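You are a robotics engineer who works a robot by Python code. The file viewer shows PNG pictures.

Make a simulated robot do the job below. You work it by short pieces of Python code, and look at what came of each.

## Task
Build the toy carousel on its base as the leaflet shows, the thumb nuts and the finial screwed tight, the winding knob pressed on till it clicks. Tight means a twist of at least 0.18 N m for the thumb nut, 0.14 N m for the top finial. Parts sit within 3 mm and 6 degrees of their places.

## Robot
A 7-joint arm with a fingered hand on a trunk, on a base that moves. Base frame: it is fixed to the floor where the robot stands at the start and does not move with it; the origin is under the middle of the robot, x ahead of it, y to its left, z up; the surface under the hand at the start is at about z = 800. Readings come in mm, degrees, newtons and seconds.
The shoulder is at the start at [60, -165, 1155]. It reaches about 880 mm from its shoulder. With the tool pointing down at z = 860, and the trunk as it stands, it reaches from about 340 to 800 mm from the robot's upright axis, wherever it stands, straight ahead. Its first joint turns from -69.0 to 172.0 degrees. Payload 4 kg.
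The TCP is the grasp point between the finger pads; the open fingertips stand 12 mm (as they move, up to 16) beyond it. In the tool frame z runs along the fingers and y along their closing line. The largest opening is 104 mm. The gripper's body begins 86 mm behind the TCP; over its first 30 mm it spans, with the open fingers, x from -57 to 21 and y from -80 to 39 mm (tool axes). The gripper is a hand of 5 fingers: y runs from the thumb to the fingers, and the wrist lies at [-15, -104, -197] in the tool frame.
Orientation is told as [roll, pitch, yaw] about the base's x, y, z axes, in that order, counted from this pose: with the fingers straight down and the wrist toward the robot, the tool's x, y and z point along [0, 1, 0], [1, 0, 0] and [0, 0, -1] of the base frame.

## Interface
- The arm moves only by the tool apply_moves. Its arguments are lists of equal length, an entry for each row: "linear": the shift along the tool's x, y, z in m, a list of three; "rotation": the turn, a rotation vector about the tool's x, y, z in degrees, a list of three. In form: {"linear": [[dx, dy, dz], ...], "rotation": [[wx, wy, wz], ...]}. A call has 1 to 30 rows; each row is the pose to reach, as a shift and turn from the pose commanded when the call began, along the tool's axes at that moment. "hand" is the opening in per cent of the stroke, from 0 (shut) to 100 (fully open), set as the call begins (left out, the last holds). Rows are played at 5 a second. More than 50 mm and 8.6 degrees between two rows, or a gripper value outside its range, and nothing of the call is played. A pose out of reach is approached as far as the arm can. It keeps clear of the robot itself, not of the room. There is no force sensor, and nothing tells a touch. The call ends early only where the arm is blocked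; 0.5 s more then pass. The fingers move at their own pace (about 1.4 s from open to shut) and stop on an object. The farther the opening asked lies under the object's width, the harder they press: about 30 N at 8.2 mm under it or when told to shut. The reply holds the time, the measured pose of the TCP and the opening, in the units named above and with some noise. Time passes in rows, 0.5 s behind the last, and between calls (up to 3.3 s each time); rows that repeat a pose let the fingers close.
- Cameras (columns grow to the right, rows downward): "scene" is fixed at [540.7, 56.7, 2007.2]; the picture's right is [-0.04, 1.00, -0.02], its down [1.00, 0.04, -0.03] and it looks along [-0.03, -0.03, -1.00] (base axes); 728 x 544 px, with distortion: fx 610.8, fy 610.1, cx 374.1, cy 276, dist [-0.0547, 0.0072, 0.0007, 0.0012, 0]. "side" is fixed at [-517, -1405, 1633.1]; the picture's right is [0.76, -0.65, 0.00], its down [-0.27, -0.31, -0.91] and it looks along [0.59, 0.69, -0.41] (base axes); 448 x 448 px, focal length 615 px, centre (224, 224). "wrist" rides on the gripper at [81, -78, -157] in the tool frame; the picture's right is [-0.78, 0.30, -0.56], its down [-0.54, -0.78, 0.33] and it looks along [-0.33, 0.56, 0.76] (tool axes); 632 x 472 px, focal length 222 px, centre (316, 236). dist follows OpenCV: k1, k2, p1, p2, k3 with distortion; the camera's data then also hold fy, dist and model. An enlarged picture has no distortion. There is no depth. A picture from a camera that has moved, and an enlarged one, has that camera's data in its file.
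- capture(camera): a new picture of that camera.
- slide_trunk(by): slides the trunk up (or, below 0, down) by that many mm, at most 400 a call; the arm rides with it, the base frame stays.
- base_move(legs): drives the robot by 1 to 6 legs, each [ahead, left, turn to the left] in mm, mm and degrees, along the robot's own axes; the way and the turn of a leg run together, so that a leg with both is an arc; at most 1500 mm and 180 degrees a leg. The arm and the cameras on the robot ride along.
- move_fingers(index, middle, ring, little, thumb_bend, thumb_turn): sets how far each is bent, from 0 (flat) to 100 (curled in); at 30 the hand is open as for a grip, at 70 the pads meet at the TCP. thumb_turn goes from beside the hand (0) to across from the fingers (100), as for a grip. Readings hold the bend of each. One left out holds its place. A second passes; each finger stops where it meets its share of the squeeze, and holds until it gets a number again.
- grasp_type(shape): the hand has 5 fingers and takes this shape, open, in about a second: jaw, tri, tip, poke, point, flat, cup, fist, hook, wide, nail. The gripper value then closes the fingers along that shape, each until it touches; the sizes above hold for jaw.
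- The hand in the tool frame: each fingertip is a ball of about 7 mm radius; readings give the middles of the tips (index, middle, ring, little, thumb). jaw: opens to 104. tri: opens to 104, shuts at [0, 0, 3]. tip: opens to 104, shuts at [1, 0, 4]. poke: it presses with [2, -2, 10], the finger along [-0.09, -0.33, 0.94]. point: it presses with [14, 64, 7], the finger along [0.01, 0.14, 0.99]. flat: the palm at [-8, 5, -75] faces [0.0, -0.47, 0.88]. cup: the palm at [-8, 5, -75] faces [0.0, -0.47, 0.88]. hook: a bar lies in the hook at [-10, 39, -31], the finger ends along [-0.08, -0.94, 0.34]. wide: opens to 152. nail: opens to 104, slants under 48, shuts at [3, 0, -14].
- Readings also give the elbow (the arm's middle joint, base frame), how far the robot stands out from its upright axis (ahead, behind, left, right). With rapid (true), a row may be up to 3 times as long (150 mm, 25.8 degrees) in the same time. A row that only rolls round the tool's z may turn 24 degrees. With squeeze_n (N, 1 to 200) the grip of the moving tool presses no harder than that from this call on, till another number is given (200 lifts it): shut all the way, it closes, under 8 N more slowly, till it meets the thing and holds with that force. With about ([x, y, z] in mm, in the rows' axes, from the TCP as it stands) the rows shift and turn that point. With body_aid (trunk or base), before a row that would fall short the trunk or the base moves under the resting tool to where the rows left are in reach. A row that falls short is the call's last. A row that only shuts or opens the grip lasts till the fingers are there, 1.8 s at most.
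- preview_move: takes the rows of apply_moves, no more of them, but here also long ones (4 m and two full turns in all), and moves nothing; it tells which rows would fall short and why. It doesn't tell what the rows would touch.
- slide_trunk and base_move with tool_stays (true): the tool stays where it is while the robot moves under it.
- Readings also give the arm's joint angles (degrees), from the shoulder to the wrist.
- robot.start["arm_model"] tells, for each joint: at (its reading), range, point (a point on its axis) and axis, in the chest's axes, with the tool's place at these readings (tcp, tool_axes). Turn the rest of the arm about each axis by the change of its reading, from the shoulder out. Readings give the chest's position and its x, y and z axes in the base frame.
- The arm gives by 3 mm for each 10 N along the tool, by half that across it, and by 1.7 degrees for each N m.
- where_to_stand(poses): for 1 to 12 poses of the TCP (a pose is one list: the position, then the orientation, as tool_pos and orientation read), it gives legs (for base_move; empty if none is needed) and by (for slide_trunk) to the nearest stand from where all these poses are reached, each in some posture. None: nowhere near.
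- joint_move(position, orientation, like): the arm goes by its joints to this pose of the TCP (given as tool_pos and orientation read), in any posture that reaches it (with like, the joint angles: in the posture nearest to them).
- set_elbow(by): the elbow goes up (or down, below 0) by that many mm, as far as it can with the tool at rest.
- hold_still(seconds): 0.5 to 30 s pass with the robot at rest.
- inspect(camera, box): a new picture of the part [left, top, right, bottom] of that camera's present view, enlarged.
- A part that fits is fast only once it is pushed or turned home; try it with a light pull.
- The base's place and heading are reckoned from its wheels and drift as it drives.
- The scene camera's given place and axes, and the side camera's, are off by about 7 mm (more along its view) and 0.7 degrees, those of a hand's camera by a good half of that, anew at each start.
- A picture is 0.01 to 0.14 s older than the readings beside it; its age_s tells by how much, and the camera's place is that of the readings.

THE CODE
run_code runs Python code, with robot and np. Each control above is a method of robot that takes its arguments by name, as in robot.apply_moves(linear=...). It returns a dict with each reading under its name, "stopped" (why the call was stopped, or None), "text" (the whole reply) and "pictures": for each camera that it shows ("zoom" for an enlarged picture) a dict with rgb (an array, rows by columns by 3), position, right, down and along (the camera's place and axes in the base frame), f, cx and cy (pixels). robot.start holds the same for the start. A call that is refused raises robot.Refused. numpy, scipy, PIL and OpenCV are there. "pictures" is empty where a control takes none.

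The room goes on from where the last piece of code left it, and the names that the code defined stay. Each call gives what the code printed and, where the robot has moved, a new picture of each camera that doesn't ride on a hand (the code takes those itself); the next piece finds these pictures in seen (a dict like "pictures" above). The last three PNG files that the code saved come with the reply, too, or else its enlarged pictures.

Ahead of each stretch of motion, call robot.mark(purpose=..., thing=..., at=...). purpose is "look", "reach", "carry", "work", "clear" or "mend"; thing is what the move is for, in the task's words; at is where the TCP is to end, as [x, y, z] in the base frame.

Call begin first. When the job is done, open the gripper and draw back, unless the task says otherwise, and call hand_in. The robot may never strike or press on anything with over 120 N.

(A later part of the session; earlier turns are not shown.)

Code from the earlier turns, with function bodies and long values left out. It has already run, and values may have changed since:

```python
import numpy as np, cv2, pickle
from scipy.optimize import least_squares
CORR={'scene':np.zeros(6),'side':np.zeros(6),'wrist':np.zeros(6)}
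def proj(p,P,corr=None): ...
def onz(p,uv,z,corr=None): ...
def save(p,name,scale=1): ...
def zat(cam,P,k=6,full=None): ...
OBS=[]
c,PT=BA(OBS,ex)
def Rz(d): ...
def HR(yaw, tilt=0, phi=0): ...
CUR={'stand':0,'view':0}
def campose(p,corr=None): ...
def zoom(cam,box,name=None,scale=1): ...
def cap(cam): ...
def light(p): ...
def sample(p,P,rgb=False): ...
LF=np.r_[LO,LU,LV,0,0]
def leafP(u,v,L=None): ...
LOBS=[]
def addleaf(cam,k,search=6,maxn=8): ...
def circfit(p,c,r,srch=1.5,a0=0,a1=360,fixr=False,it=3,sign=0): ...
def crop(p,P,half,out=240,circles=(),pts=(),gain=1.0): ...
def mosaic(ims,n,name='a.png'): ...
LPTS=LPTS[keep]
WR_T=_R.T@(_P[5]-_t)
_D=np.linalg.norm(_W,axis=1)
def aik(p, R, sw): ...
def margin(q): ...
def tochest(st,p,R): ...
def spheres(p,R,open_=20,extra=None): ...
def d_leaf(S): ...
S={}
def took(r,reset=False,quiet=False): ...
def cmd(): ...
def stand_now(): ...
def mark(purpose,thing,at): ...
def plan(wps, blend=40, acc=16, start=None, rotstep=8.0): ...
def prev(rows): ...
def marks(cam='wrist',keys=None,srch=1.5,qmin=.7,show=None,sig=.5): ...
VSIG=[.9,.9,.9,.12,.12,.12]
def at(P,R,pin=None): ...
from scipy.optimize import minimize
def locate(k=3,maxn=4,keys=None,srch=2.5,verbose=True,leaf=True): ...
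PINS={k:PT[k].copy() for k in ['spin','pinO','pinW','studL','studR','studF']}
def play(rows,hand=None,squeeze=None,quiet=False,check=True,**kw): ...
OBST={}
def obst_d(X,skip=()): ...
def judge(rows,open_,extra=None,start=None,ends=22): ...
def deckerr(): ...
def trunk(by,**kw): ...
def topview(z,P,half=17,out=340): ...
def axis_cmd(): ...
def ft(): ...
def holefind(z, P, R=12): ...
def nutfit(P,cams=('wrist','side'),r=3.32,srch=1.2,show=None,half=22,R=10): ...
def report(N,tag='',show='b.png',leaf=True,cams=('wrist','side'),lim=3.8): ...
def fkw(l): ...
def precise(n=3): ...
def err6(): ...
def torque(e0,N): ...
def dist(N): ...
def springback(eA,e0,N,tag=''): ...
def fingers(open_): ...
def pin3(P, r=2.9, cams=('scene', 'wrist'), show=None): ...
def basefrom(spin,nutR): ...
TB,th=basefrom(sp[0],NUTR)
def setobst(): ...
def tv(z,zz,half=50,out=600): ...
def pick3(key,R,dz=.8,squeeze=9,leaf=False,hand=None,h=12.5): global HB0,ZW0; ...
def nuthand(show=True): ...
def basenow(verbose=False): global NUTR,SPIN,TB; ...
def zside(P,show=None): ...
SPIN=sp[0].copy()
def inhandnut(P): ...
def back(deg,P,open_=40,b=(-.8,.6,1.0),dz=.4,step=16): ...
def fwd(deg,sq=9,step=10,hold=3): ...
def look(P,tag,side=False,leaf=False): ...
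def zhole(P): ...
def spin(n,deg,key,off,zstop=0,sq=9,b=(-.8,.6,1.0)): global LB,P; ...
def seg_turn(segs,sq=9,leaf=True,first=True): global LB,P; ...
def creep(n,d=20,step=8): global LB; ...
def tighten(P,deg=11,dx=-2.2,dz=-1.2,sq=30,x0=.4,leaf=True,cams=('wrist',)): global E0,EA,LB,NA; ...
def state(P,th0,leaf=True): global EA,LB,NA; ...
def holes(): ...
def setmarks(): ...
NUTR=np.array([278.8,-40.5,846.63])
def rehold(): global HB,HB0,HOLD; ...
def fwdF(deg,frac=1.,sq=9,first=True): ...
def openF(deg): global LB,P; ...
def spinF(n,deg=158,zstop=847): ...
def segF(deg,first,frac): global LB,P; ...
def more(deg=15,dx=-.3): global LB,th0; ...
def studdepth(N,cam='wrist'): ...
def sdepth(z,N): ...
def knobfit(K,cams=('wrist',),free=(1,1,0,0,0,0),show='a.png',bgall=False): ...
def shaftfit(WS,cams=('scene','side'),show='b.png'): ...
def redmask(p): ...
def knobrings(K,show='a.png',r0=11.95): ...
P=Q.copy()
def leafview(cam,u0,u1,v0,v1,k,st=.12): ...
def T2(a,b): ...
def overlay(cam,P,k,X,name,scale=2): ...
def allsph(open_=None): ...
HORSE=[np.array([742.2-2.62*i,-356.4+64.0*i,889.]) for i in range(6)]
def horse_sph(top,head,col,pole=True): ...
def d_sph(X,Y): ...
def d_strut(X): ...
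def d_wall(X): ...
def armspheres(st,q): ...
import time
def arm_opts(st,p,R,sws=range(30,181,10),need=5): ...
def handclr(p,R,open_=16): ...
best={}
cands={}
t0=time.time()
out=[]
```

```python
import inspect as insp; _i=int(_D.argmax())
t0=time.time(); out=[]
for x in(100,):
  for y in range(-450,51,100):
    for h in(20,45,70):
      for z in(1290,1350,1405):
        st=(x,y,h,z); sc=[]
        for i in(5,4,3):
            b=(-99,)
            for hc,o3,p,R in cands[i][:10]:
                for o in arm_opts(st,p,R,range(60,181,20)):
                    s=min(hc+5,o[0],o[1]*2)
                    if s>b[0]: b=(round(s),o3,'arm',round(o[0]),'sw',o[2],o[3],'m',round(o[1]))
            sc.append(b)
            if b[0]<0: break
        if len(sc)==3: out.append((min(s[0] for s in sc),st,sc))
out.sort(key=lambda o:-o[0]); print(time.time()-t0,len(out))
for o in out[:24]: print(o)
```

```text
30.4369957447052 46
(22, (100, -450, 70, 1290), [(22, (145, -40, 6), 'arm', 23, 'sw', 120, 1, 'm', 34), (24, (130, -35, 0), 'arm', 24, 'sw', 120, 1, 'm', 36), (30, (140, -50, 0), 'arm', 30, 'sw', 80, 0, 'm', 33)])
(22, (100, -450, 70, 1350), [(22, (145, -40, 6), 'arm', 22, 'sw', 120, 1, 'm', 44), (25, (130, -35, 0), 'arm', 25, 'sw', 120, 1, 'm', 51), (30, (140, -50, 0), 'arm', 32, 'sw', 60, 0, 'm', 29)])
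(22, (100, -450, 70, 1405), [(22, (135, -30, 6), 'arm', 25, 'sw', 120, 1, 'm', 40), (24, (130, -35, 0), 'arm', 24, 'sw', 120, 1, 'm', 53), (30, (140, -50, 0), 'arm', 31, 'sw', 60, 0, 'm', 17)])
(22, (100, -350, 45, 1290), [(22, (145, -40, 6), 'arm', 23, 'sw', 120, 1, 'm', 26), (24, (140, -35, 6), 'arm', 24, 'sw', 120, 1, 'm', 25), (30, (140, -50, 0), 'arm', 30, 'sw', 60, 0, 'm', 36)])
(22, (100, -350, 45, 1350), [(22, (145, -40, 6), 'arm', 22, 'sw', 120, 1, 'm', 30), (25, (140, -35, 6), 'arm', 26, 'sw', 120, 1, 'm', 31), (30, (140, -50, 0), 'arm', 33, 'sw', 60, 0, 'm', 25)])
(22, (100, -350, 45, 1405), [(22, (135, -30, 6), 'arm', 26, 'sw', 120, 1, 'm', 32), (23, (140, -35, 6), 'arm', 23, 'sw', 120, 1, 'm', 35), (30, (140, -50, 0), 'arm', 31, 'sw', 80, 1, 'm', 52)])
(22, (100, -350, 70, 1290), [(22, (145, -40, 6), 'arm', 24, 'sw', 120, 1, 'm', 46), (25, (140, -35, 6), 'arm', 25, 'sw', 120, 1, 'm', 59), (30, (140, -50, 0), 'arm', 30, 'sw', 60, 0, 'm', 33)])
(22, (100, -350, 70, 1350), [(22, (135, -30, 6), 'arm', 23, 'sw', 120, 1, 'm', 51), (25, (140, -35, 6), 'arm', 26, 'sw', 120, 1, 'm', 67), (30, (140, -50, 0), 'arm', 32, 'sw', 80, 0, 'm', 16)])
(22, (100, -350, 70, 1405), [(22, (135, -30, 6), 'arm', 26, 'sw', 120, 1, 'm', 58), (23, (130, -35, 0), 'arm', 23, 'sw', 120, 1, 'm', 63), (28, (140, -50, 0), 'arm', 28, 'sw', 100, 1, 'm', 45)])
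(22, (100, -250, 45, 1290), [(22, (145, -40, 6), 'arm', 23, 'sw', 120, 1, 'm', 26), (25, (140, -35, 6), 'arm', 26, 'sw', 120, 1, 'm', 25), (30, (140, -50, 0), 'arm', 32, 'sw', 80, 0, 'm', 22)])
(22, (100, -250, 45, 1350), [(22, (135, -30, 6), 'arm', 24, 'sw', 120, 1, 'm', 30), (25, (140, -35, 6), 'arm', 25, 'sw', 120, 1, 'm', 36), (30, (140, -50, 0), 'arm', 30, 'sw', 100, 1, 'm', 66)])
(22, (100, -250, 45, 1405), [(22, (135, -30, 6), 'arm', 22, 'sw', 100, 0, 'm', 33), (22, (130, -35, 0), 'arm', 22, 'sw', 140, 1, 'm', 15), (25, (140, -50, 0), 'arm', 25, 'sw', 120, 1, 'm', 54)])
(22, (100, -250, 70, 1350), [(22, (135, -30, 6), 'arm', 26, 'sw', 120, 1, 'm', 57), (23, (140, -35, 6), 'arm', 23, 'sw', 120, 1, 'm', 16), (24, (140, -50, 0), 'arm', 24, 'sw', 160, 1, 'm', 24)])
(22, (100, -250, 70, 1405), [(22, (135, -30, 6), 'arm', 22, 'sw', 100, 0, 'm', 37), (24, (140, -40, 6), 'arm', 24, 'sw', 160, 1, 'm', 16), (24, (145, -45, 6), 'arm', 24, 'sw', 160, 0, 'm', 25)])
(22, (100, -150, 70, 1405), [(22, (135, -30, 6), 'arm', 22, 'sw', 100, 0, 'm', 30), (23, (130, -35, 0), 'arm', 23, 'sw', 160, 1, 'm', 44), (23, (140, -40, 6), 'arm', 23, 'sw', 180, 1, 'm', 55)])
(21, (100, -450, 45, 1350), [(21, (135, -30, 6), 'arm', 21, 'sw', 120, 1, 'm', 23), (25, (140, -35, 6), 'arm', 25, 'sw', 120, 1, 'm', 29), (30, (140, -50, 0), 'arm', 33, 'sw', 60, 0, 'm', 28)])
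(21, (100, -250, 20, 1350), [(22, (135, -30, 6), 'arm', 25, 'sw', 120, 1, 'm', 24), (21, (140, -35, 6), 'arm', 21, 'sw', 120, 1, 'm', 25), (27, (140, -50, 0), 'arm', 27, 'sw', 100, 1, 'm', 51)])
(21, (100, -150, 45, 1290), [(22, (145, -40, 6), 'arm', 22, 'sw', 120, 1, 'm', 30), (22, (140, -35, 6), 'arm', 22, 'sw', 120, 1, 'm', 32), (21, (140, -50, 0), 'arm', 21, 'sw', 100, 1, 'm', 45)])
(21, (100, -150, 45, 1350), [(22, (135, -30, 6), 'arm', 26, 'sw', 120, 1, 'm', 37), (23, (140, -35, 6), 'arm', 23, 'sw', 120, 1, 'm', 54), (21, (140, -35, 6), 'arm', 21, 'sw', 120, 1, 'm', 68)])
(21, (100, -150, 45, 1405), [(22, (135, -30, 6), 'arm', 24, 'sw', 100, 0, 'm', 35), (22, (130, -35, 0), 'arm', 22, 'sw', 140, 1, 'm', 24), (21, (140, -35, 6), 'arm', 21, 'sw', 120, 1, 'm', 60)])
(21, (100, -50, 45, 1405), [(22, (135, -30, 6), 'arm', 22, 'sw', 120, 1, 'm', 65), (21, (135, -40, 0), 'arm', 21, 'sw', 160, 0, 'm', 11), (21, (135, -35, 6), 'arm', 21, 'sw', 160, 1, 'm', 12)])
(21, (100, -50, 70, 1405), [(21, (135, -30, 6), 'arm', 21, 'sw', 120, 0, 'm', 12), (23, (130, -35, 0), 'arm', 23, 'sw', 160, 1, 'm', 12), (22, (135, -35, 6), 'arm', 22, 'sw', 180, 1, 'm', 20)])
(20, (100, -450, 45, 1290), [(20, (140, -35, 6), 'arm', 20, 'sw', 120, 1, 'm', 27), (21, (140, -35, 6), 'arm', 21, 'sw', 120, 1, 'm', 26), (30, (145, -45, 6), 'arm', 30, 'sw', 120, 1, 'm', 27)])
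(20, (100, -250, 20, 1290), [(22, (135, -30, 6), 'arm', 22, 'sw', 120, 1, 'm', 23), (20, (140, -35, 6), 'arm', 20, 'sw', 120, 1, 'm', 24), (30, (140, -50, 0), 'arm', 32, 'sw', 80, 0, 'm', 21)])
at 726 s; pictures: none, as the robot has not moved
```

```python
SP=np.array([311.,39.4,973.7]); PLAT=PT['plat'].copy(); FIN=np.array([740,-456,822.]); print(PLAT,PT['col'])
def brief(st,p,R,sws=range(40,181,20)):
    o=[x for x in arm_opts(st,p,R,sws,need=10) if x[0]>12]; s=''
    for fl in(0,1):
        a=[x for x in o if x[3]==fl]
        if a: b=max(a,key=lambda x:min(x[0],x[1])); s+=' f%d sw%d-%d(c%d m%d)'%(fl,a[0][2],a[-1][2],b[0],b[1])
    return s or ' -'
def sock(th,z=920): return np.r_[SP[:2]+48*np.array([np.cos(np.radians(th)),np.sin(np.radians(th))]),z]
for st in[(90,-170,45,1370),(90,-280,50,1350)]:
    print('=====',st)
    for i,o3 in[(5,(135,-30,6)),(5,(145,-40,6)),(4,(135,-35,4)),(3,(140,-40,4)),(3,(145,-45,6)),(2,(135,-35,4)),(1,(145,-45,6)),(0,(145,-45,6))]:
        R=HR(*o3); print('horse',i,o3,brief(st,at(HORSE[i]-[0,0,4.5],R),R))
    for th in range(30,360,60):
        R=HR(140+th+177.6,-40,0); p=at(sock(th),R); print('sock',th,'hand',round(handclr(p,R)),brief(st,p,R))
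    for yaw in range(-90,151,30):
        R=HR(yaw,28); p=at(PLAT-[0,0,3],R); p2=at([311,40,860],R); p3=at([311,40,1000],R); print('plat',yaw,'hand',round(handclr(p,R,45)),brief(st,p,R),'| place',brief(st,p2,R),'| high',brief(st,p3,R))
```

```text
[ 597.85 -407.18  823.54] [ 319.36 -177.26  873.03]
===== (90, -170, 45, 1370)
horse 5 (135, -30, 6)  f0 sw100-100(c22 m36) f1 sw100-120(c25 m38)
horse 5 (145, -40, 6)  f1 sw120-140(c18 m44)
horse 4 (135, -35, 4)  f1 sw120-140(c19 m52)
horse 3 (140, -40, 4)  f1 sw120-140(c20 m24)
horse 3 (145, -45, 6)  f1 sw120-140(c18 m29)
horse 2 (135, -35, 4)  f0 sw40-100(c29 m27) f1 sw40-140(c31 m51)
horse 1 (145, -45, 6)  f0 sw160-160(c23 m10) f1 sw40-160(c28 m30)
horse 0 (145, -45, 6)  f0 sw180-180(c23 m10) f1 sw40-180(c25 m28)
sock 30 hand 131  f0 sw120-120(c243 m13) f1 sw120-120(c243 m13)
sock 90 hand 185  -
sock 150 hand 228  f0 sw40-80(c124 m18) f1 sw40-40(c124 m15)
sock 210 hand 220  f0 sw40-100(c210 m16) f1 sw40-80(c210 m16)
sock 270 hand 62  f0 sw60-100(c102 m20) f1 sw60-120(c102 m38)
sock 330 hand 73  f0 sw120-120(c132 m11) f1 sw100-120(c133 m16)
plat -90 hand -3  f0 sw40-140(c57 m32) | place  f0 sw100-100(c195 m17) f1 sw100-100(c195 m17) | high  f0 sw120-120(c274 m13) f1 sw120-120(c274 m13)
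plat -60 hand 35  f0 sw40-160(c97 m26) | place  f0 sw100-100(c200 m12) f1 sw100-100(c200 m12) | high  -
plat -30 hand 71  f0 sw40-180(c133 m27) f1 sw60-180(c134 m24) | place  - | high  -
plat 0 hand 90  f0 sw40-180(c171 m37) f1 sw40-180(c171 m44) | place  f0 sw40-40(c133 m20) f1 sw40-40(c133 m10) | high  -
plat 30 hand 105  f0 sw40-180(c192 m43) f1 sw40-180(c192 m54) | place  f0 sw40-80(c186 m24) f1 sw40-60(c186 m11) | high  -
plat 60 hand 90  f0 sw40-180(c118 m36) f1 sw40-180(c117 m41) | place  f0 sw40-100(c180 m27) | high  -
plat 90 hand 69  - | place  f0 sw40-120(c119 m36) f1 sw100-120(c115 m30) | high  f0 sw40-100(c182 m14) f1 sw80-100(c136 m14)
plat 120 hand 43  - | place  f0 sw40-120(c84 m47) f1 sw40-120(c84 m32) | high  f0 sw40-120(c141 m27) f1 sw40-120(c139 m13)
plat 150 hand 44  f0 sw80-160(c16 m24) f1 sw80-160(c16 m24) | place  f0 sw40-120(c81 m49) f1 sw40-120(c82 m48) | high  f0 sw40-120(c119 m39) f1 sw40-120(c140 m37)
===== (90, -280, 50, 1350)
horse 5 (135, -30, 6)  f0 sw100-100(c18 m38) f1 sw100-120(c24 m32)
horse 5 (145, -40, 6)  f0 sw100-100(c14 m23) f1 sw100-120(c20 m36)
horse 4 (135, -35, 4)  f0 sw100-100(c12 m31) f1 sw100-120(c22 m40)
horse 3 (140, -40, 4)  f0 sw100-100(c18 m22) f1 sw100-140(c22 m56)
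horse 3 (145, -45, 6)  f0 sw80-100(c15 m22) f1 sw80-140(c22 m61)
horse 2 (135, -35, 4)  f0 sw40-100(c30 m38) f1 sw40-140(c32 m64)
horse 1 (145, -45, 6)  f0 sw40-80(c33 m16) f1 sw40-140(c33 m40)
horse 0 (145, -45, 6)  f1 sw40-140(c31 m33)
sock 30 hand 131  -
sock 90 hand 185  -
sock 150 hand 228  f0 sw40-100(c129 m27)
sock 210 hand 220  f0 sw40-100(c175 m22) f1 sw40-80(c175 m22)
sock 270 hand 62  f0 sw40-100(c91 m25) f1 sw40-120(c88 m41)
sock 330 hand 73  f0 sw100-120(c131 m17) f1 sw100-120(c131 m19)
plat -90 hand -3  f0 sw40-140(c58 m24) f1 sw120-140(c48 m19) | place  f0 sw100-100(c228 m11) f1 sw100-100(c228 m11) | high  f0 sw120-120(c306 m11) f1 sw120-120(c306 m11)
plat -60 hand 35  f0 sw40-100(c98 m26) | place  f0 sw100-100(c219 m12) f1 sw100-100(c219 m12) | high  f0 sw120-120(c310 m11) f1 sw120-120(c310 m11)
plat -30 hand 71  f0 sw40-100(c134 m24) f1 sw160-160(c134 m10) | place  f0 sw100-100(c195 m13) f1 sw100-100(c195 m13) | high  f0 sw120-120(c294 m14) f1 sw120-120(c294 m14)
plat 0 hand 90  f0 sw40-80(c168 m27) | place  f0 sw40-60(c132 m18) | high  f0 sw120-120(c251 m11) f1 sw120-120(c251 m13)
plat 30 hand 105  f0 sw40-160(c186 m37) f1 sw40-160(c186 m31) | place  f0 sw40-100(c144 m30) | high  f0 sw40-100(c121 m10)
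plat 60 hand 90  f0 sw40-120(c123 m37) f1 sw40-160(c117 m64) | place  f0 sw40-100(c169 m33) | high  f0 sw40-100(c140 m13)
plat 90 hand 69  f0 sw40-120(c54 m39) f1 sw40-160(c50 m50) | place  f0 sw40-120(c117 m43) f1 sw80-120(c104 m30) | high  f0 sw40-120(c123 m24) f1 sw60-100(c106 m24)
plat 120 hand 43  f0 sw80-140(c18 m26) f1 sw80-140(c18 m26) | place  f0 sw40-100(c83 m57) f1 sw40-120(c84 m31) | high  f0 sw40-120(c85 m40) f1 sw100-120(c145 m16)
plat 150 hand 44  f0 sw140-140(c12 m28) f1 sw140-140(c12 m35) | place  f0 sw40-120(c81 m44) f1 sw40-120(c81 m44) | high  f0 sw40-120(c119 m42) f1 sw40-120(c151 m40)
at 726 s; pictures: none, as the robot has not moved
```

```python
z=zoom('side',[0,224,300,448]); im=(255*(z['rgb']/255.)**(1/1.8)).astype(np.uint8); k=2.2; im=cv2.resize(im,None,fx=k,fy=k,interpolation=cv2.INTER_CUBIC)
for y in range(-600,601,100):
    for x in(200,300,400,500,600,700):
        u=proj(z,[x,y,0])*k
        if 0<u[0]<im.shape[1] and 0<u[1]<im.shape[0] : cv2.circle(im,(int(u[0]),int(u[1])),2,(255,0,0),-1); cv2.putText(im,'%d,%d'%(x//100,y//100),(int(u[0])+3,int(u[1])),0,.35,(255,255,0))
save(im,'a.png')
z=zoom('scene',[0,0,728,200]); save((255*(z['rgb']/255.)**(1/1.2)).astype(np.uint8),'b.png',1.6)
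zz=cap('scene'); print([onz(zz,np.array(u,float),804).round(0) for u in((118,122),(300,121),(678,123))])
```

```text
[array([ 209., -522.,  804.]), array([ 190., -150.,  804.]), array([160., 596., 804.])]
at 726 s; pictures: a.png, b.png
```

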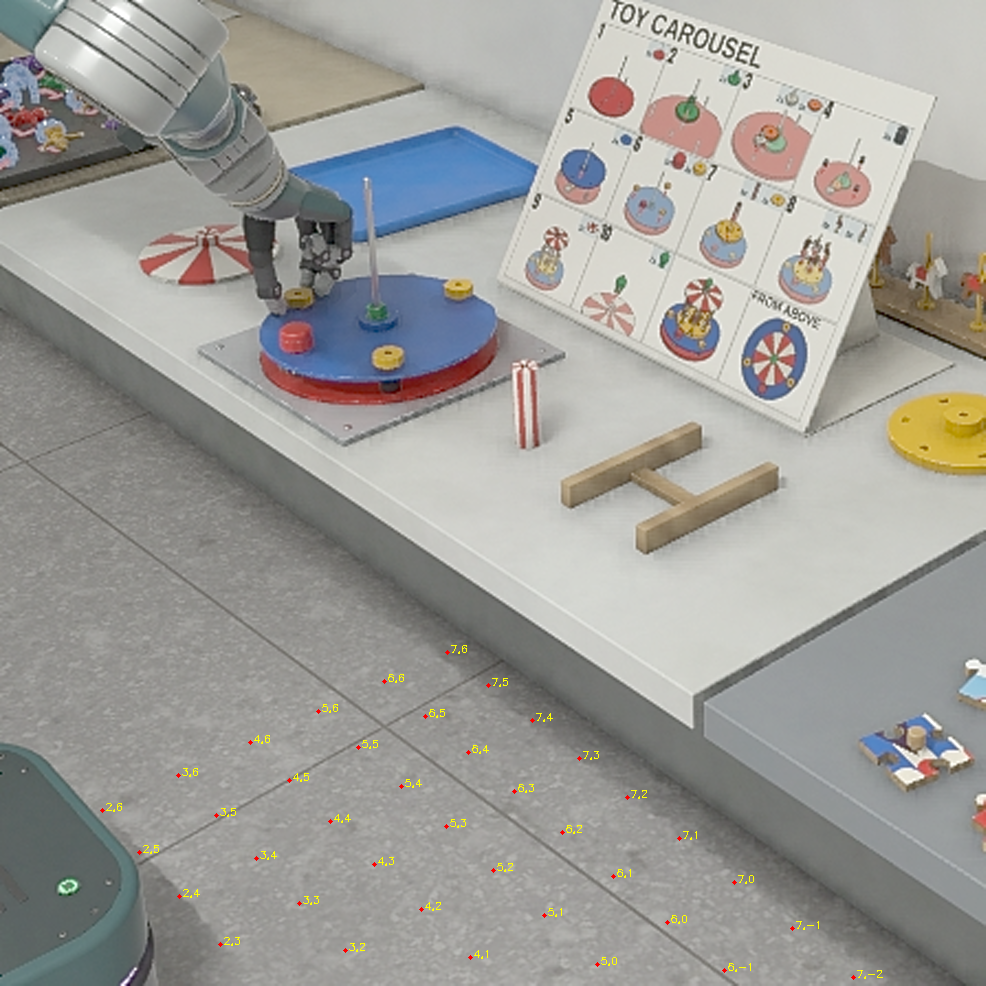

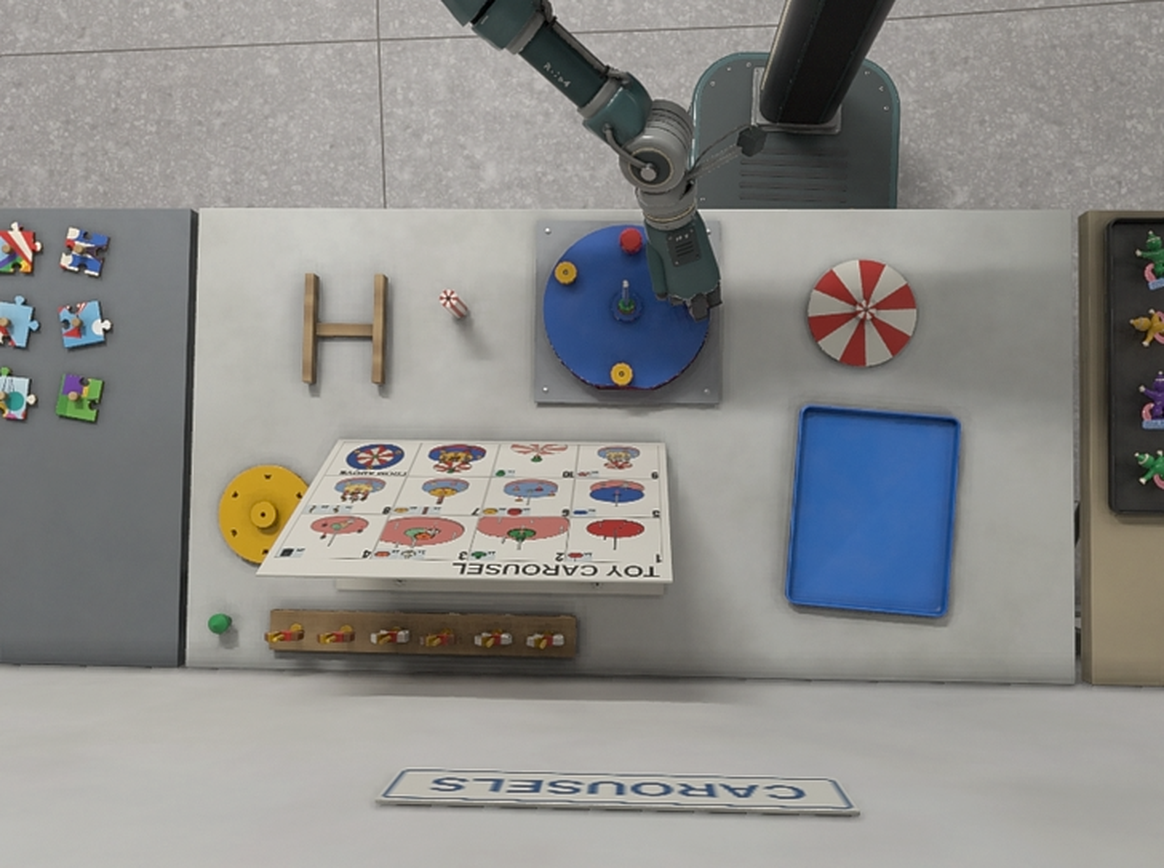

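```python
for st in[(80,-370,62,1380),(80,-430,70,1350)]:
    print('=====',st)
    for i,o3 in[(5,(135,-30,6)),(5,(145,-40,6)),(4,(135,-35,4)),(3,(145,-45,6)),(2,(135,-35,4)),(1,(145,-45,6)),(0,(145,-45,6))]:
        R=HR(*o3); print('horse',i,o3,brief(st,at(HORSE[i]-[0,0,4.5],R),R))
    for th in range(30,360,60):
        R=HR(140+th+177.6,-40,0); p=at(sock(th),R); print('sock',th,brief(st,p,R),'| up',brief(st,p+[0,0,90],R))
    for yaw in range(-30,151,30):
        R=HR(yaw,28); p=at(PLAT-[0,0,3],R); p2=at([311,40,860],R); p3=at([311,40,1000],R); print('plat',yaw,brief(st,p,R),'| place',brief(st,p2,R),'| high',brief(st,p3,R))
    for yaw in range(0,151,50):
        R=HR(yaw,28); print('col',yaw,brief(st,at([319,-177,862],R),R),'| high',brief(st,at([311,40,1045],R),R),'| roof',brief(st,at([318,345,823],R),R))
    print('fin',[(yaw,brief(st,np.array([311,40,985.]),HR(yaw))) for yaw in range(-90,200,45)])
```

```text
===== (80, -370, 62, 1380)
horse 5 (135, -30, 6)  f0 sw80-100(c19 m32) f1 sw80-140(c24 m41)
horse 5 (145, -40, 6)  f0 sw100-100(c15 m17) f1 sw100-140(c19 m45)
horse 4 (135, -35, 4)  f0 sw100-100(c14 m26) f1 sw100-140(c23 m52)
horse 3 (145, -45, 6)  f0 sw60-80(c18 m20) f1 sw60-140(c24 m60)
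horse 2 (135, -35, 4)  f0 sw40-100(c30 m38) f1 sw40-140(c32 m56)
horse 1 (145, -45, 6)  f0 sw40-160(c33 m16) f1 sw40-160(c33 m47)
horse 0 (145, -45, 6)  f0 sw40-160(c23 m18) f1 sw40-160(c31 m40)
sock 30  - | up  -
sock 90  f0 sw100-120(c273 m16) f1 sw100-120(c273 m16) | up  f0 sw120-120(c342 m16) f1 sw120-120(c342 m16)
sock 150  f0 sw40-100(c162 m41) | up  f0 sw40-120(c158 m29)
sock 210  f0 sw40-120(c179 m34) f1 sw40-120(c179 m34) | up  f0 sw40-100(c161 m22) f1 sw40-80(c161 m22)
sock 270  f0 sw40-80(c102 m20) f1 sw40-120(c102 m45) | up  f0 sw40-100(c132 m26) f1 sw40-120(c147 m43)
sock 330  - | up  -
plat -30  f0 sw40-100(c138 m25) | place  f0 sw100-100(c229 m11) f1 sw80-100(c229 m19) | high  f0 sw120-120(c312 m17) f1 sw120-120(c312 m17)
plat 0  f0 sw40-180(c167 m27) f1 sw80-180(c169 m32) | place  f0 sw40-60(c165 m25) | high  f1 sw100-120(c222 m15)
plat 30  f0 sw40-180(c183 m32) f1 sw40-180(c183 m49) | place  f0 sw40-100(c164 m44) | high  f0 sw40-100(c144 m22)
plat 60  f0 sw40-180(c123 m37) f1 sw40-180(c115 m44) | place  f0 sw40-120(c174 m46) | high  f0 sw40-120(c153 m25)
plat 90  f0 sw40-180(c54 m39) f1 sw40-180(c49 m49) | place  f0 sw40-100(c108 m58) f1 sw100-120(c121 m26) | high  f0 sw40-120(c139 m37) f1 sw60-120(c148 m37)
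plat 120  f0 sw60-120(c18 m22) f1 sw60-140(c18 m22) | place  f0 sw40-100(c84 m54) f1 sw40-120(c86 m41) | high  f0 sw40-100(c134 m54) f1 sw40-120(c152 m19)
plat 150  f1 sw140-160(c13 m18) | place  f0 sw40-100(c83 m40) f1 sw40-120(c83 m40) | high  f0 sw40-100(c151 m41) f1 sw40-120(c151 m43)
col 0  f0 sw40-40(c181 m16) f1 sw40-40(c181 m13) | high  f1 sw100-120(c258 m16) | roof  -
col 50  f0 sw40-120(c206 m24) f1 sw100-120(c170 m22) | high  f0 sw40-120(c141 m18) | roof  -
col 100  f0 sw40-120(c110 m35) f1 sw40-120(c109 m28) | high  f0 sw40-120(c127 m38) f1 sw100-100(c144 m10) | roof  -
col 150  f0 sw40-120(c84 m50) f1 sw40-120(c85 m50) | high  f0 sw40-100(c166 m40) f1 sw40-120(c176 m43) | roof  -
fin [(-90, ' f0 sw100-120(c294 m16) f1 sw100-120(c294 m21)'), (-45, ' f1 sw100-120(c307 m20)'), (0, ' f0 sw100-120(c243 m15) f1 sw100-120(c287 m18)'), (45, ' f0 sw40-120(c207 m31) f1 sw100-120(c207 m17)'), (90, ' f0 sw40-120(c139 m29) f1 sw60-100(c133 m12)'), (135, ' f0 sw40-120(c110 m41) f1 sw40-80(c134 m25)'), (180, ' f0 sw40-120(c151 m46) f1 sw40-120(c151 m46)')]
===== (80, -430, 70, 1350)
horse 5 (135, -30, 6)  f0 sw80-100(c18 m34) f1 sw80-140(c21 m42)
horse 5 (145, -40, 6)  f0 sw100-100(c15 m19) f1 sw100-140(c21 m47)
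horse 4 (135, -35, 4)  f0 sw100-100(c15 m30) f1 sw100-140(c24 m53)
horse 3 (145, -45, 6)  f0 sw60-100(c22 m28) f1 sw60-140(c25 m65)
horse 2 (135, -35, 4)  f0 sw40-100(c30 m30) f1 sw40-140(c30 m42)
horse 1 (145, -45, 6)  f0 sw40-80(c31 m24) f1 sw40-140(c33 m34)
horse 0 (145, -45, 6)  f0 sw40-160(c23 m20) f1 sw40-160(c33 m38)
sock 30  - | up  -
sock 90  f0 sw80-120(c317 m17) f1 sw100-120(c317 m17) | up  f0 sw120-120(c337 m18) f1 sw120-120(c337 m18)
sock 150  f0 sw40-120(c155 m40) | up  f0 sw40-120(c224 m32) f1 sw120-120(c282 m11)
sock 210  f0 sw40-120(c156 m35) f1 sw40-120(c156 m35) | up  f0 sw40-120(c136 m24) f1 sw40-80(c136 m24)
sock 270  f0 sw40-100(c102 m22) f1 sw40-120(c102 m48) | up  f0 sw40-100(c122 m28) f1 sw40-120(c147 m45)
sock 330  - | up  -
plat -30  f0 sw40-160(c141 m22) | place  f0 sw120-120(c276 m13) f1 sw80-120(c227 m18) | high  f0 sw120-120(c317 m13) f1 sw120-120(c317 m19)
plat 0  f0 sw40-180(c168 m24) f1 sw60-180(c160 m25) | place  f0 sw40-60(c157 m23) f1 sw120-120(c239 m11) | high  f1 sw100-120(c269 m16)
plat 30  f0 sw40-180(c186 m27) f1 sw40-180(c164 m40) | place  f0 sw40-100(c149 m44) | high  f0 sw40-100(c129 m25)
plat 60  f0 sw40-180(c126 m34) f1 sw40-180(c126 m34) | place  f0 sw40-120(c155 m47) | high  f0 sw40-120(c130 m28) f1 sw60-60(c101 m10)
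plat 90  f0 sw40-120(c58 m33) f1 sw40-160(c47 m59) | place  f0 sw40-100(c110 m59) f1 sw80-120(c119 m24) | high  f0 sw40-120(c120 m40) f1 sw60-120(c152 m38)
plat 120  f0 sw60-120(c17 m32) f1 sw60-160(c17 m32) | place  f0 sw40-100(c83 m53) f1 sw40-120(c85 m38) | high  f0 sw40-100(c125 m57) f1 sw100-120(c155 m19)
plat 150  f1 sw160-160(c12 m15) | place  f0 sw40-100(c83 m36) f1 sw40-120(c83 m36) | high  f0 sw40-100(c151 m38) f1 sw40-120(c151 m45)
col 0  f0 sw40-40(c184 m16) f1 sw40-40(c184 m11) | high  f1 sw100-120(c262 m18) | roof  -
col 50  f0 sw40-120(c205 m19) f1 sw100-120(c142 m14) | high  f0 sw40-120(c122 m22) | roof  -
col 100  f0 sw40-120(c107 m33) f1 sw40-40(c107 m16) | high  f0 sw40-120(c96 m42) f1 sw80-80(c130 m10) | roof  -
col 150  f0 sw40-120(c84 m48) f1 sw40-120(c84 m50) | high  f0 sw40-100(c164 m36) f1 sw40-120(c176 m43) | roof  -
fin [(-90, ' f0 sw100-120(c294 m13) f1 sw100-120(c294 m19)'), (-45, ' f1 sw120-120(c311 m20)'), (0, ' f0 sw100-120(c295 m18) f1 sw100-120(c295 m20)'), (45, ' f0 sw40-120(c210 m32) f1 sw80-120(c210 m23)'), (90, ' f0 sw40-120(c125 m33) f1 sw60-120(c172 m20)'), (135, ' f0 sw40-120(c101 m46) f1 sw40-120(c121 m23)'), (180, ' f0 sw40-120(c147 m43) f1 sw40-120(c191 m44)')]
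at 726 s; pictures: none, as the robot has not moved
```

```python
def leafview(cam,u0,u1,v0,v1,k,st=.12,n=4):
    U,V=np.meshgrid(np.arange(u0,u1,st),np.arange(v0,v1,st)); Pw=leafP(U,V); return np.mean([sample(zat(cam,leafP((u0+u1)/2,(v0+v1)/2),k),Pw,True).astype(float) for i in range(n)],0).astype(np.uint8)
ims=[leafview('wrist',140,176,58,94,6,.075),leafview('wrist',250,286,54,90,6,.075),leafview('scene',140,176,58,94,6,.075),leafview('scene',181,213,30,52,6,.07)]
ims=[(255*(i/255.)**(1/1.4)).astype(np.uint8) for i in ims]; mosaic(ims,2,'a.png')
basenow(True); H=np.r_[SPIN[:2],851.5]
mosaic([topview(zat('scene',H,6),H,16,480),topview(zat('side',H,6),H,16,480)],2,'b.png')
```

```text
base [274.3 -38.1 846.6] 0.61 [311.1  39.5 973.7] 0.93 turn -3.0 True
at 726 s; pictures: a.png, b.png
```

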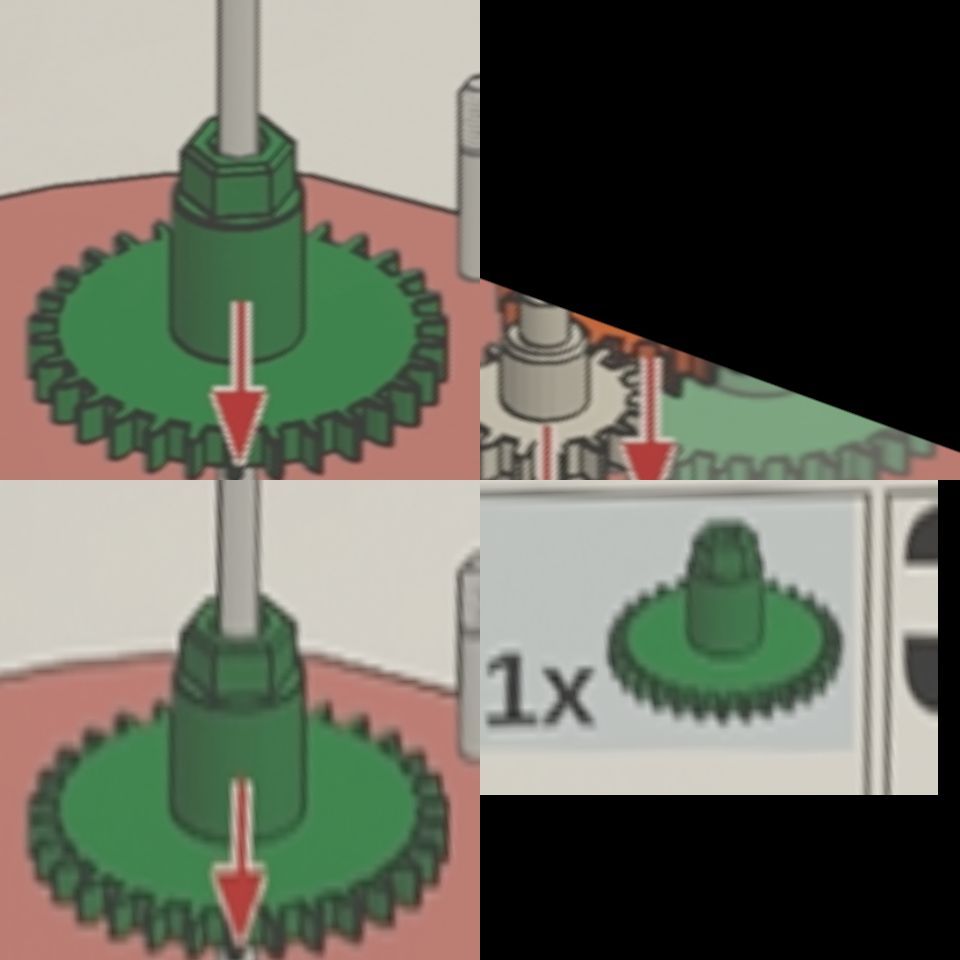

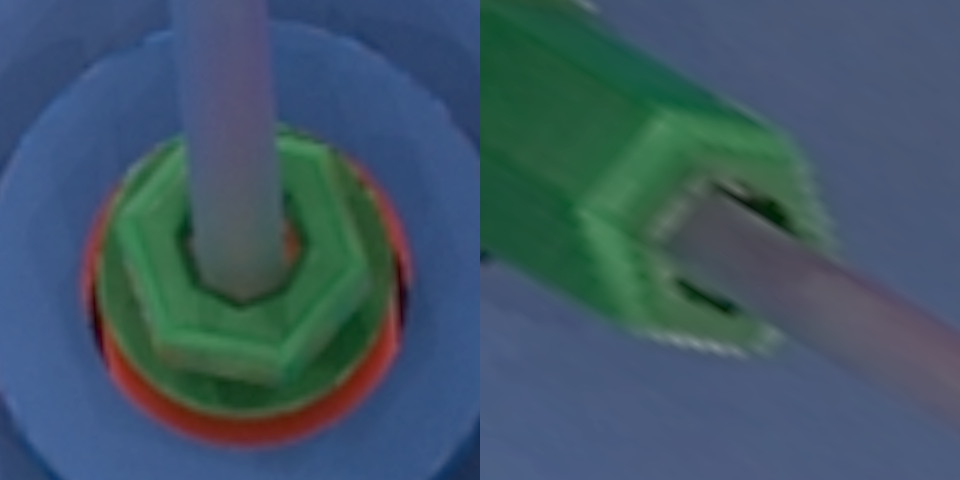

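```python
def hexfit(z,C,ph0,R0h=8.0):
    # phase of the hexagon's vertices from the top face's edge
    im=cv2.GaussianBlur(z['rgb'].astype(np.float32),(0,0),.7); best=None; q=dict(z,rgb=im.clip(0,255).astype(np.uint8))
    s=np.linspace(-2.6,2.6,15)
    def score(x):
        t=0
        for k in range(6):
            a=np.radians(x[0]+30+60*k); n=np.array([np.cos(a),np.sin(a),0]); e=np.array([-n[1],n[0],0]); Q=C+[x[2],x[3],0]+n*x[1]+s[:,None]*e
            t+=np.linalg.norm(sample(q,(Q+n*.3)[None],True).astype(float)-sample(q,(Q-n*.3)[None],True),axis=-1).clip(0,45).mean()
        return -t
    G=[(score((p,r,0,0)),p,r) for p in np.arange(ph0-30,ph0+30,2) for r in np.arange(6.2,8,.2)]; _,p,r=min(G)
    f=minimize(score,[p,r,0,0],method='Nelder-Mead',options=dict(initial_simplex=np.array([p,r,0,0])+np.vstack([np.zeros(4),np.diag([2,.2,.3,.3])]))); return f.x.round(2),round(-f.fun)
print([hexfit(zat('scene',H,6),H,15) for i in range(3)])
THING='platform'; cp,cR=cmd(); mark('clear','thumb nut',cp+[0,0,93]); trunk(93); print(stand_now())
cp,cR=cmd(); R=HR(14,28); goal=np.array([105,-70,1005.]); OBST['studL']=(np.r_[P[:2],846.5],13.3)
rows=plan([(cp+[-62,8,40],HR(20,5),35),(goal,R,46)],blend=60); print(len(rows),judge(rows,39,ends=0),prev(rows))
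```

```text
[(array([15.42,  7.75, -0.14, -0.12]), 117), (array([17.1 ,  7.76, -0.21, -0.11]), 117), (array([14.77,  7.75, -0.1 , -0.09]), 116)]
cmd check [-0.6  1.4  0.6]
t 727.3 p [276.3 119.8 940. ] err [0.3 2.7 1.9] [-0.1 -0.  -0.2] w 39.2 q [41, 75, -88, 123, 14, -37, 62] 
(np.float64(-105.74233603018206), np.float64(325.1831187545342), np.float64(0.42502330019454704), np.float64(1380.7466309521578))
9 ((31.2, 'spin'), 297, 425, np.float64(289.9438982089365)) every row is in reach
at 727 s; pictures: scene, side, 4030_zoom.png, 4032_zoom.png, 4034_zoom.png
```

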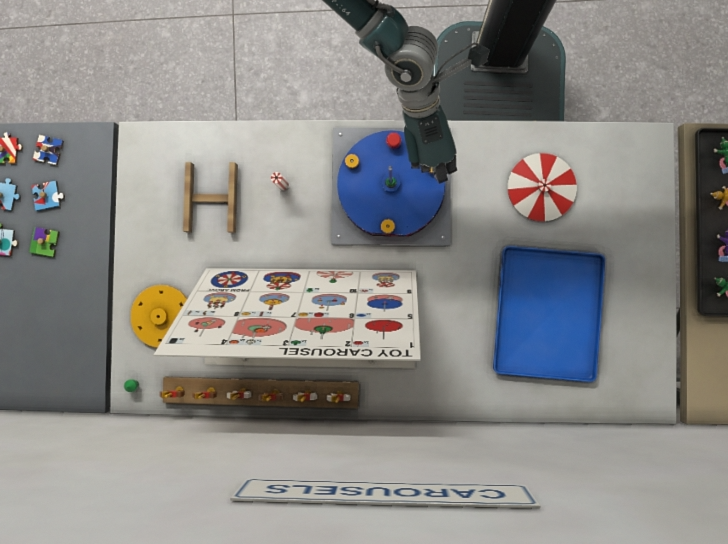

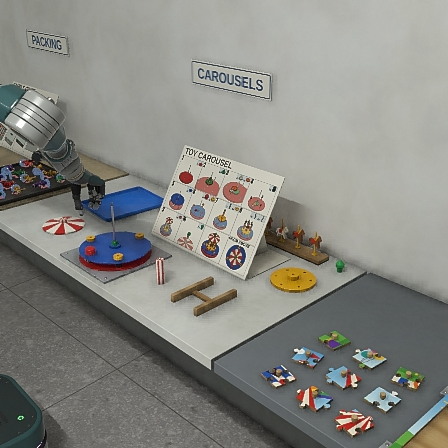

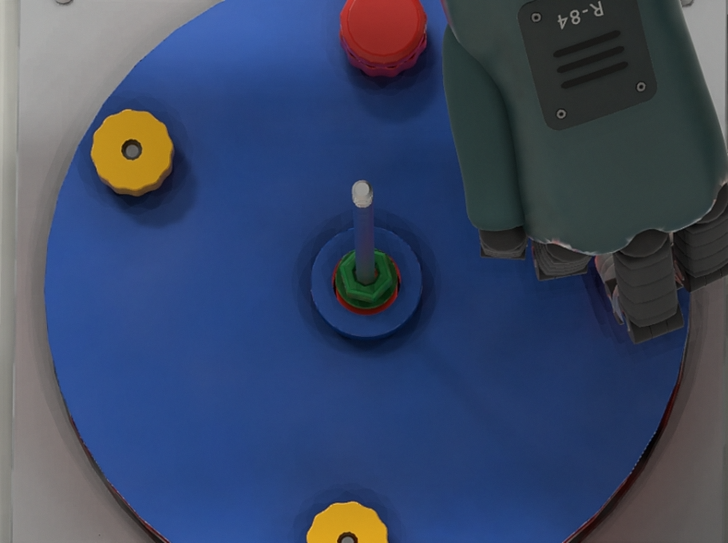

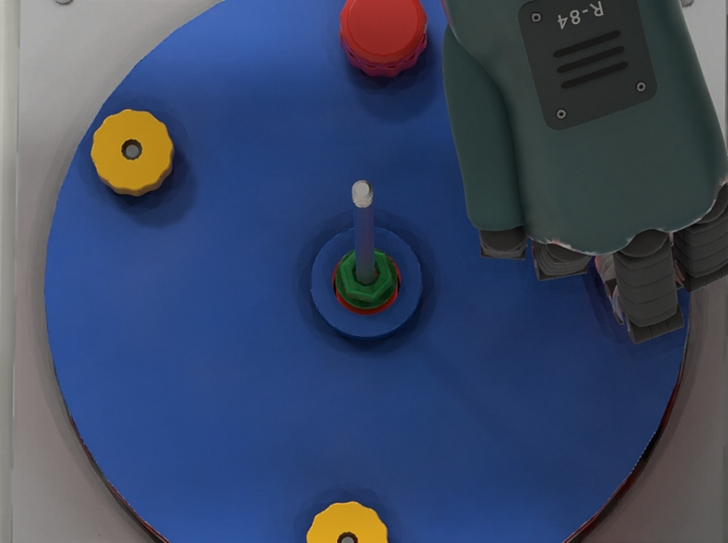

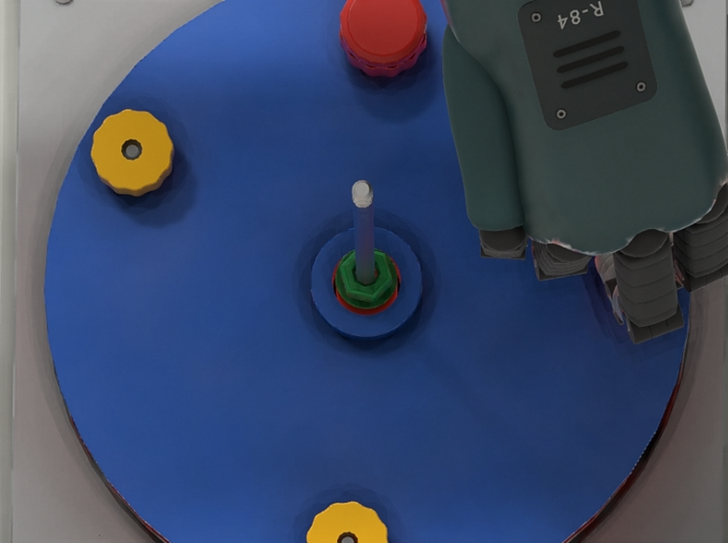

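```python
mark('clear','thumb nut',goal); play(rows); 
def sweep(leg,n=20):
    st=stand_now(); X=allsph(); Xc=(X[:,:3]-[st[0],st[1],0])@Rz(st[2]); out=[]
    p=np.array([st[0],st[1],0.]); h=st[2]
    for k in range(n):
        p=p+Rz(h+leg[2]/n/2)@np.array([leg[0],leg[1],0])/n; h+=leg[2]/n; Y=np.c_[Xc@Rz(h).T+p,X[:,3]]; d=obst_d(Y); kk=min(d,key=d.get); out.append((p[:2].round().tolist(),round(h),kk,round(d[kk])))
    return out
st=stand_now(); Th=62-st[2]; v=Rz(-st[2]-Th/2)@np.array([78-st[0],-370-st[1],0])*np.radians(Th)/(2*np.sin(np.radians(Th/2))); leg=[round(v[0],1),round(v[1],1),round(Th,1)]; print(leg); print(sweep(leg)[1::2]); print(S['r']['elbow'],S['r']['stands out'])
```

```text
t 730.4 p [ 104.1  -64.8 1007.7] err [-0.9  5.2  2.7] [-0.  -0.1 -0.4] w 39.1 q [43, 112, -105, 109, 5, 33, 83] 
[np.float64(-211.1), np.float64(-725.5), np.float64(61.6)]
[([-125.0, 252.0], 7, 'col', 189), ([-133.0, 177.0], 13, 'col', 169), ([-134.0, 101.0], 19, 'col', 157), ([-126.0, 26.0], 25, 'col', 144), ([-111.0, -48.0], 31, 'col', 144), ([-87.0, -120.0], 37, 'col', 156), ([-56.0, -189.0], 44, 'leaf', 155), ([-18.0, -254.0], 50, 'leaf', 113), ([27.0, -315.0], 56, 'leaf', 73), ([78.0, -370.0], 62, 'leaf', 38)]
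[-122.7, -161.5, 1457.8] [276.0, 240.0, 240.0, 581.0]
at 730 s; pictures: scene, side
```

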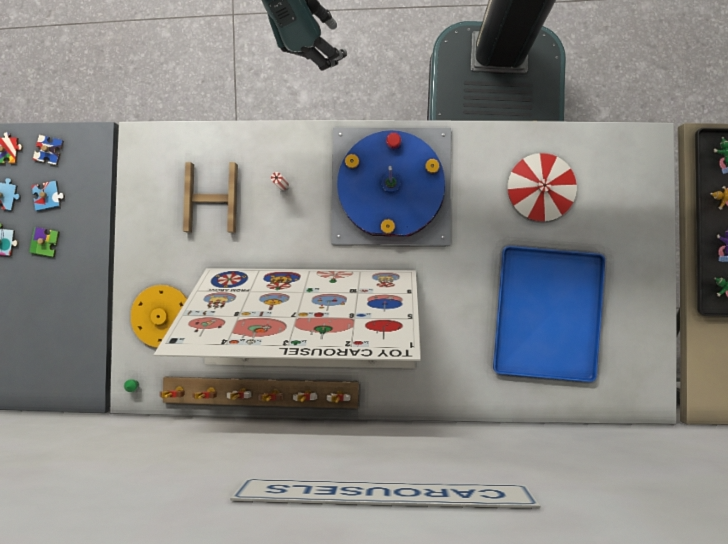

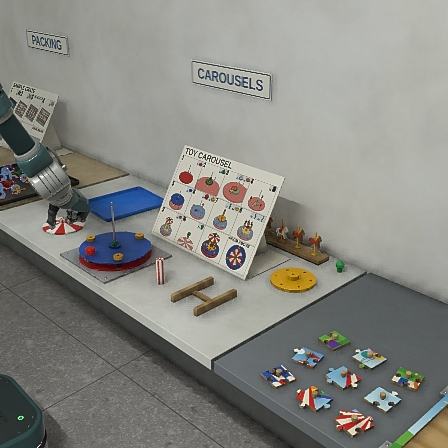

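```python
Th=60-st[2]; v=Rz(-st[2]-Th/2)@np.array([78-st[0],-376-st[1],0])*np.radians(Th)/(2*np.sin(np.radians(Th/2))); leg=[float(round(v[0],1)),float(round(v[1],1)),float(round(Th,1))]; print(leg,sweep(leg)[-1])
prevS=CORR[('stand',1)].copy(); mark('reach','platform',[525,-395,1007])
r=robot.base_move(legs=[leg]); print(r['text'][:200]); CUR['stand']=2; CORR[('stand',2)]=prevS.copy(); took(r,True); print(r['robot x, y, heading'],stand_now()); save(S['w'],'a.png',1.5)
```

```text
[-201.0, -732.2, 59.6] ([78.0, -376.0], 60, 'leaf', 59)
t: 736.0
tool_pos: [521.0, -360.5, 1007.0]
orientation: [28.0, 0.0, 76.0]
grip_width: 39.1
shape: tri
bend: [55.0, 56.0, 95.0, 96.0, 54.0, 100.0]
fingertips: [[9.7, 26.2, 3.9], [-8.3, 26.7, 3.4], [-26
t 736.0 p [ 521.3 -354.4 1007.2] err [0. 0. 0.] [0. 0. 0.] w 39.1 q [43, 112, -105, 110, 5, 32, 83] 
[71.6, -367.1, 62.9] (np.float64(79.32204133099611), np.float64(-363.24223307110856), np.float64(62.9889186414044), np.float64(1381.0134560998722))
at 736 s; pictures: scene, side, a.png
```

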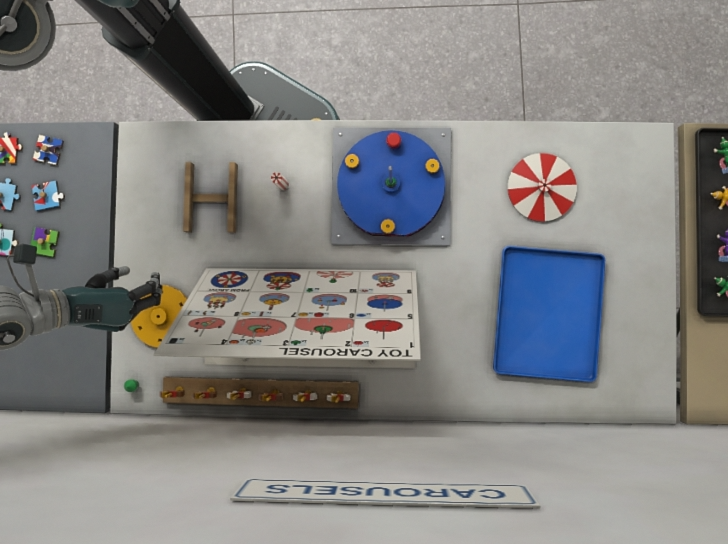

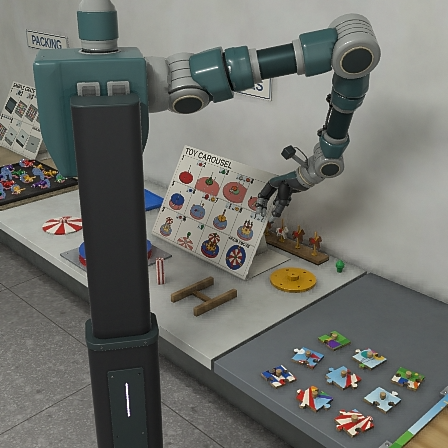

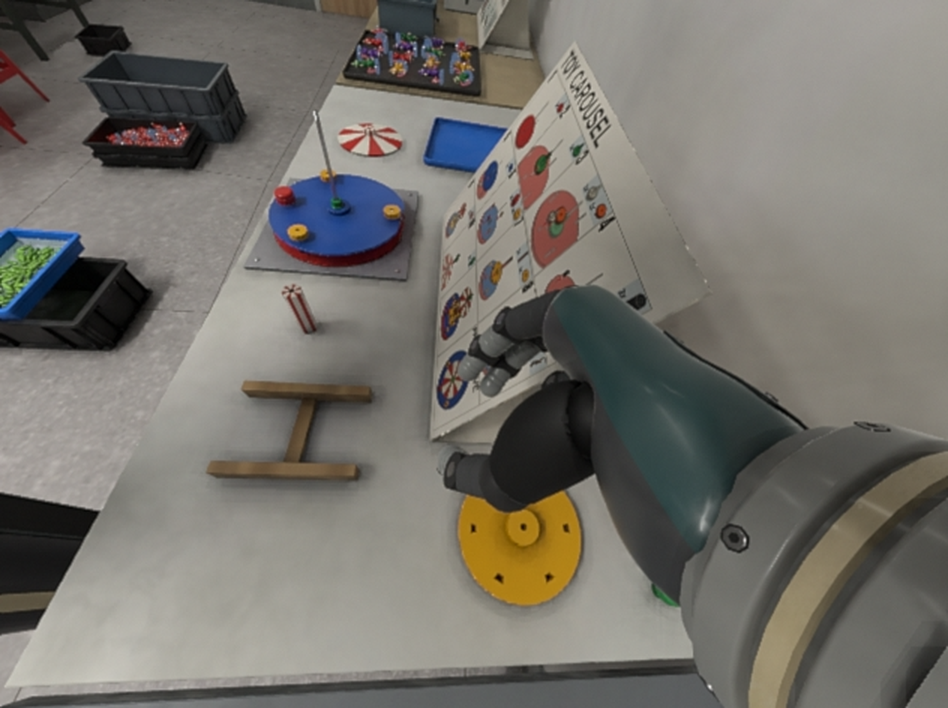

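```python
print(len(LOBS),len(OBS),len([k for k in CORR if not isinstance(k,str)]))
f=cap('wrist'); ims=[crop(zat('wrist',PT[k],5,f),PT[k],30,300,circles=[(PT[k],3.42)]) for k in('col','plat')]; mosaic(ims,2)
t0=time.time(); n=addleaf('wrist',3,search=14); print(n,time.time()-t0)
def fitstand(s=2):
    L=[l for l in LOBS if l[0]['cam']=='wrist' and l[0].get('stand')==s]; O=[o for o in OBS if o[1]['cam']=='wrist' and o[1].get('stand')==s and o[0] in PT]
    vs=sorted({l[0]['view'] for l in L}|{o[1]['view'] for o in O}); x0=np.concatenate([CORR[('stand',s)]]+[CORR.get(('view',v),np.zeros(6)) for v in vs])
    def un(x):
        c=dict(CORR); c[('stand',s)]=x[:6]
        for i,v in enumerate(vs): c[('view',v)]=x[6+6*i:12+6*i]
        return c
    def res(x):
        c=un(x); return np.concatenate([x[:6]/[30,30,.8,.1,.1,3],(x[6:].reshape(-1,6)/VSIG).ravel()]+[(proj(p,leafP(LPTS[i,0],LPTS[i,1]),c)-uv).ravel()/.7 for p,i,uv in L]+[(proj(o[1],PT[o[0]],c)-o[2])/max(o[3],.7) for o in O])
    r=least_squares(res,x0,loss='soft_l1'); CORR.update({k:np.array(v) for k,v in un(r.x).items()}); print('stand',r.x[:6].round(2),'rms %.2f'%np.sqrt(np.mean(r.fun**2)),len(vs),'views')
print(CORR[('stand',2)])
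if n>10: fitstand()
```

```text
539 331 243
0 4.058826208114624
[-1.67  5.39 -0.06 -0.04  0.    0.3 ]
at 736 s; pictures: a.png
```

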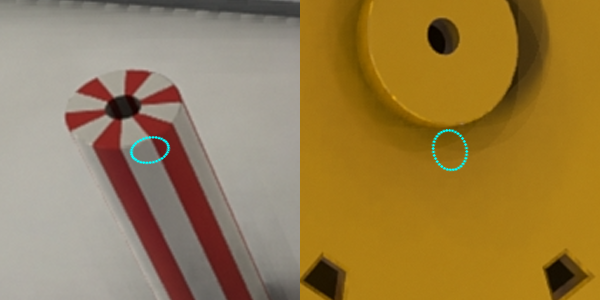

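```python
def uncrop2(p,P,half,out,xy):
    t,R=campose(p); s=p['f']/((np.asarray(P,float)-t)@R)[2]; k=out/(2*half*s); return proj(p,P)+(np.array(xy,float)-out/2)/k
for k,xy in(('col',(122.5,106.5)),('plat',(143.5,36.5))):
    z=zat('wrist',PT[k],5,f); OBS.append((k,light(z),uncrop2(z,PT[k],30,300,xy),1.5))
fitstand(); print(addleaf('wrist',3,search=6)); fitstand(); print(marks(show='a.png')); fitstand(); locate(); print(stand_now())
for k,P_,r_ in(('nutR',NUTR,3.32),('nutF',TB(np.r_[PINS['studF'][:2],846.3]),3.32)):
    z=zat('wrist',P_,6); c,_,q=circfit(z,P_,13,2,fixr=True,it=4); print(k,(c-P_).round(1),q)
```

```text
stand [13.37 -8.06 -0.    0.    0.   -1.72] rms 0.19 1 views
205
stand [13.33 -8.01  0.15 -0.04 -0.   -1.72] rms 0.16 1 views
{'col': ([-0.1, 0.1], 0.96)}
stand [13.33 -8.    0.15 -0.04 -0.01 -1.72] rms 0.16 1 views
loc n 206 2 rms 0.16 sd [0.2 0.1 0.1] true-cmd [-0.4 -0.1  1.2] [-0.1 -0.  -0.1] true-cam [ 0.  -0.1  0.2] true-read [-0.4 -0.1  1.2]
(np.float64(81.38207585042858), np.float64(-365.1249504619205), np.float64(60.961049257937056), np.float64(1381.1632366300225))
nutR [-0.  -0.3  0. ] 0.6222222222222222
nutF [0.3 0.3 0. ] 0.45555555555555555
at 736 s; pictures: a.png
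```

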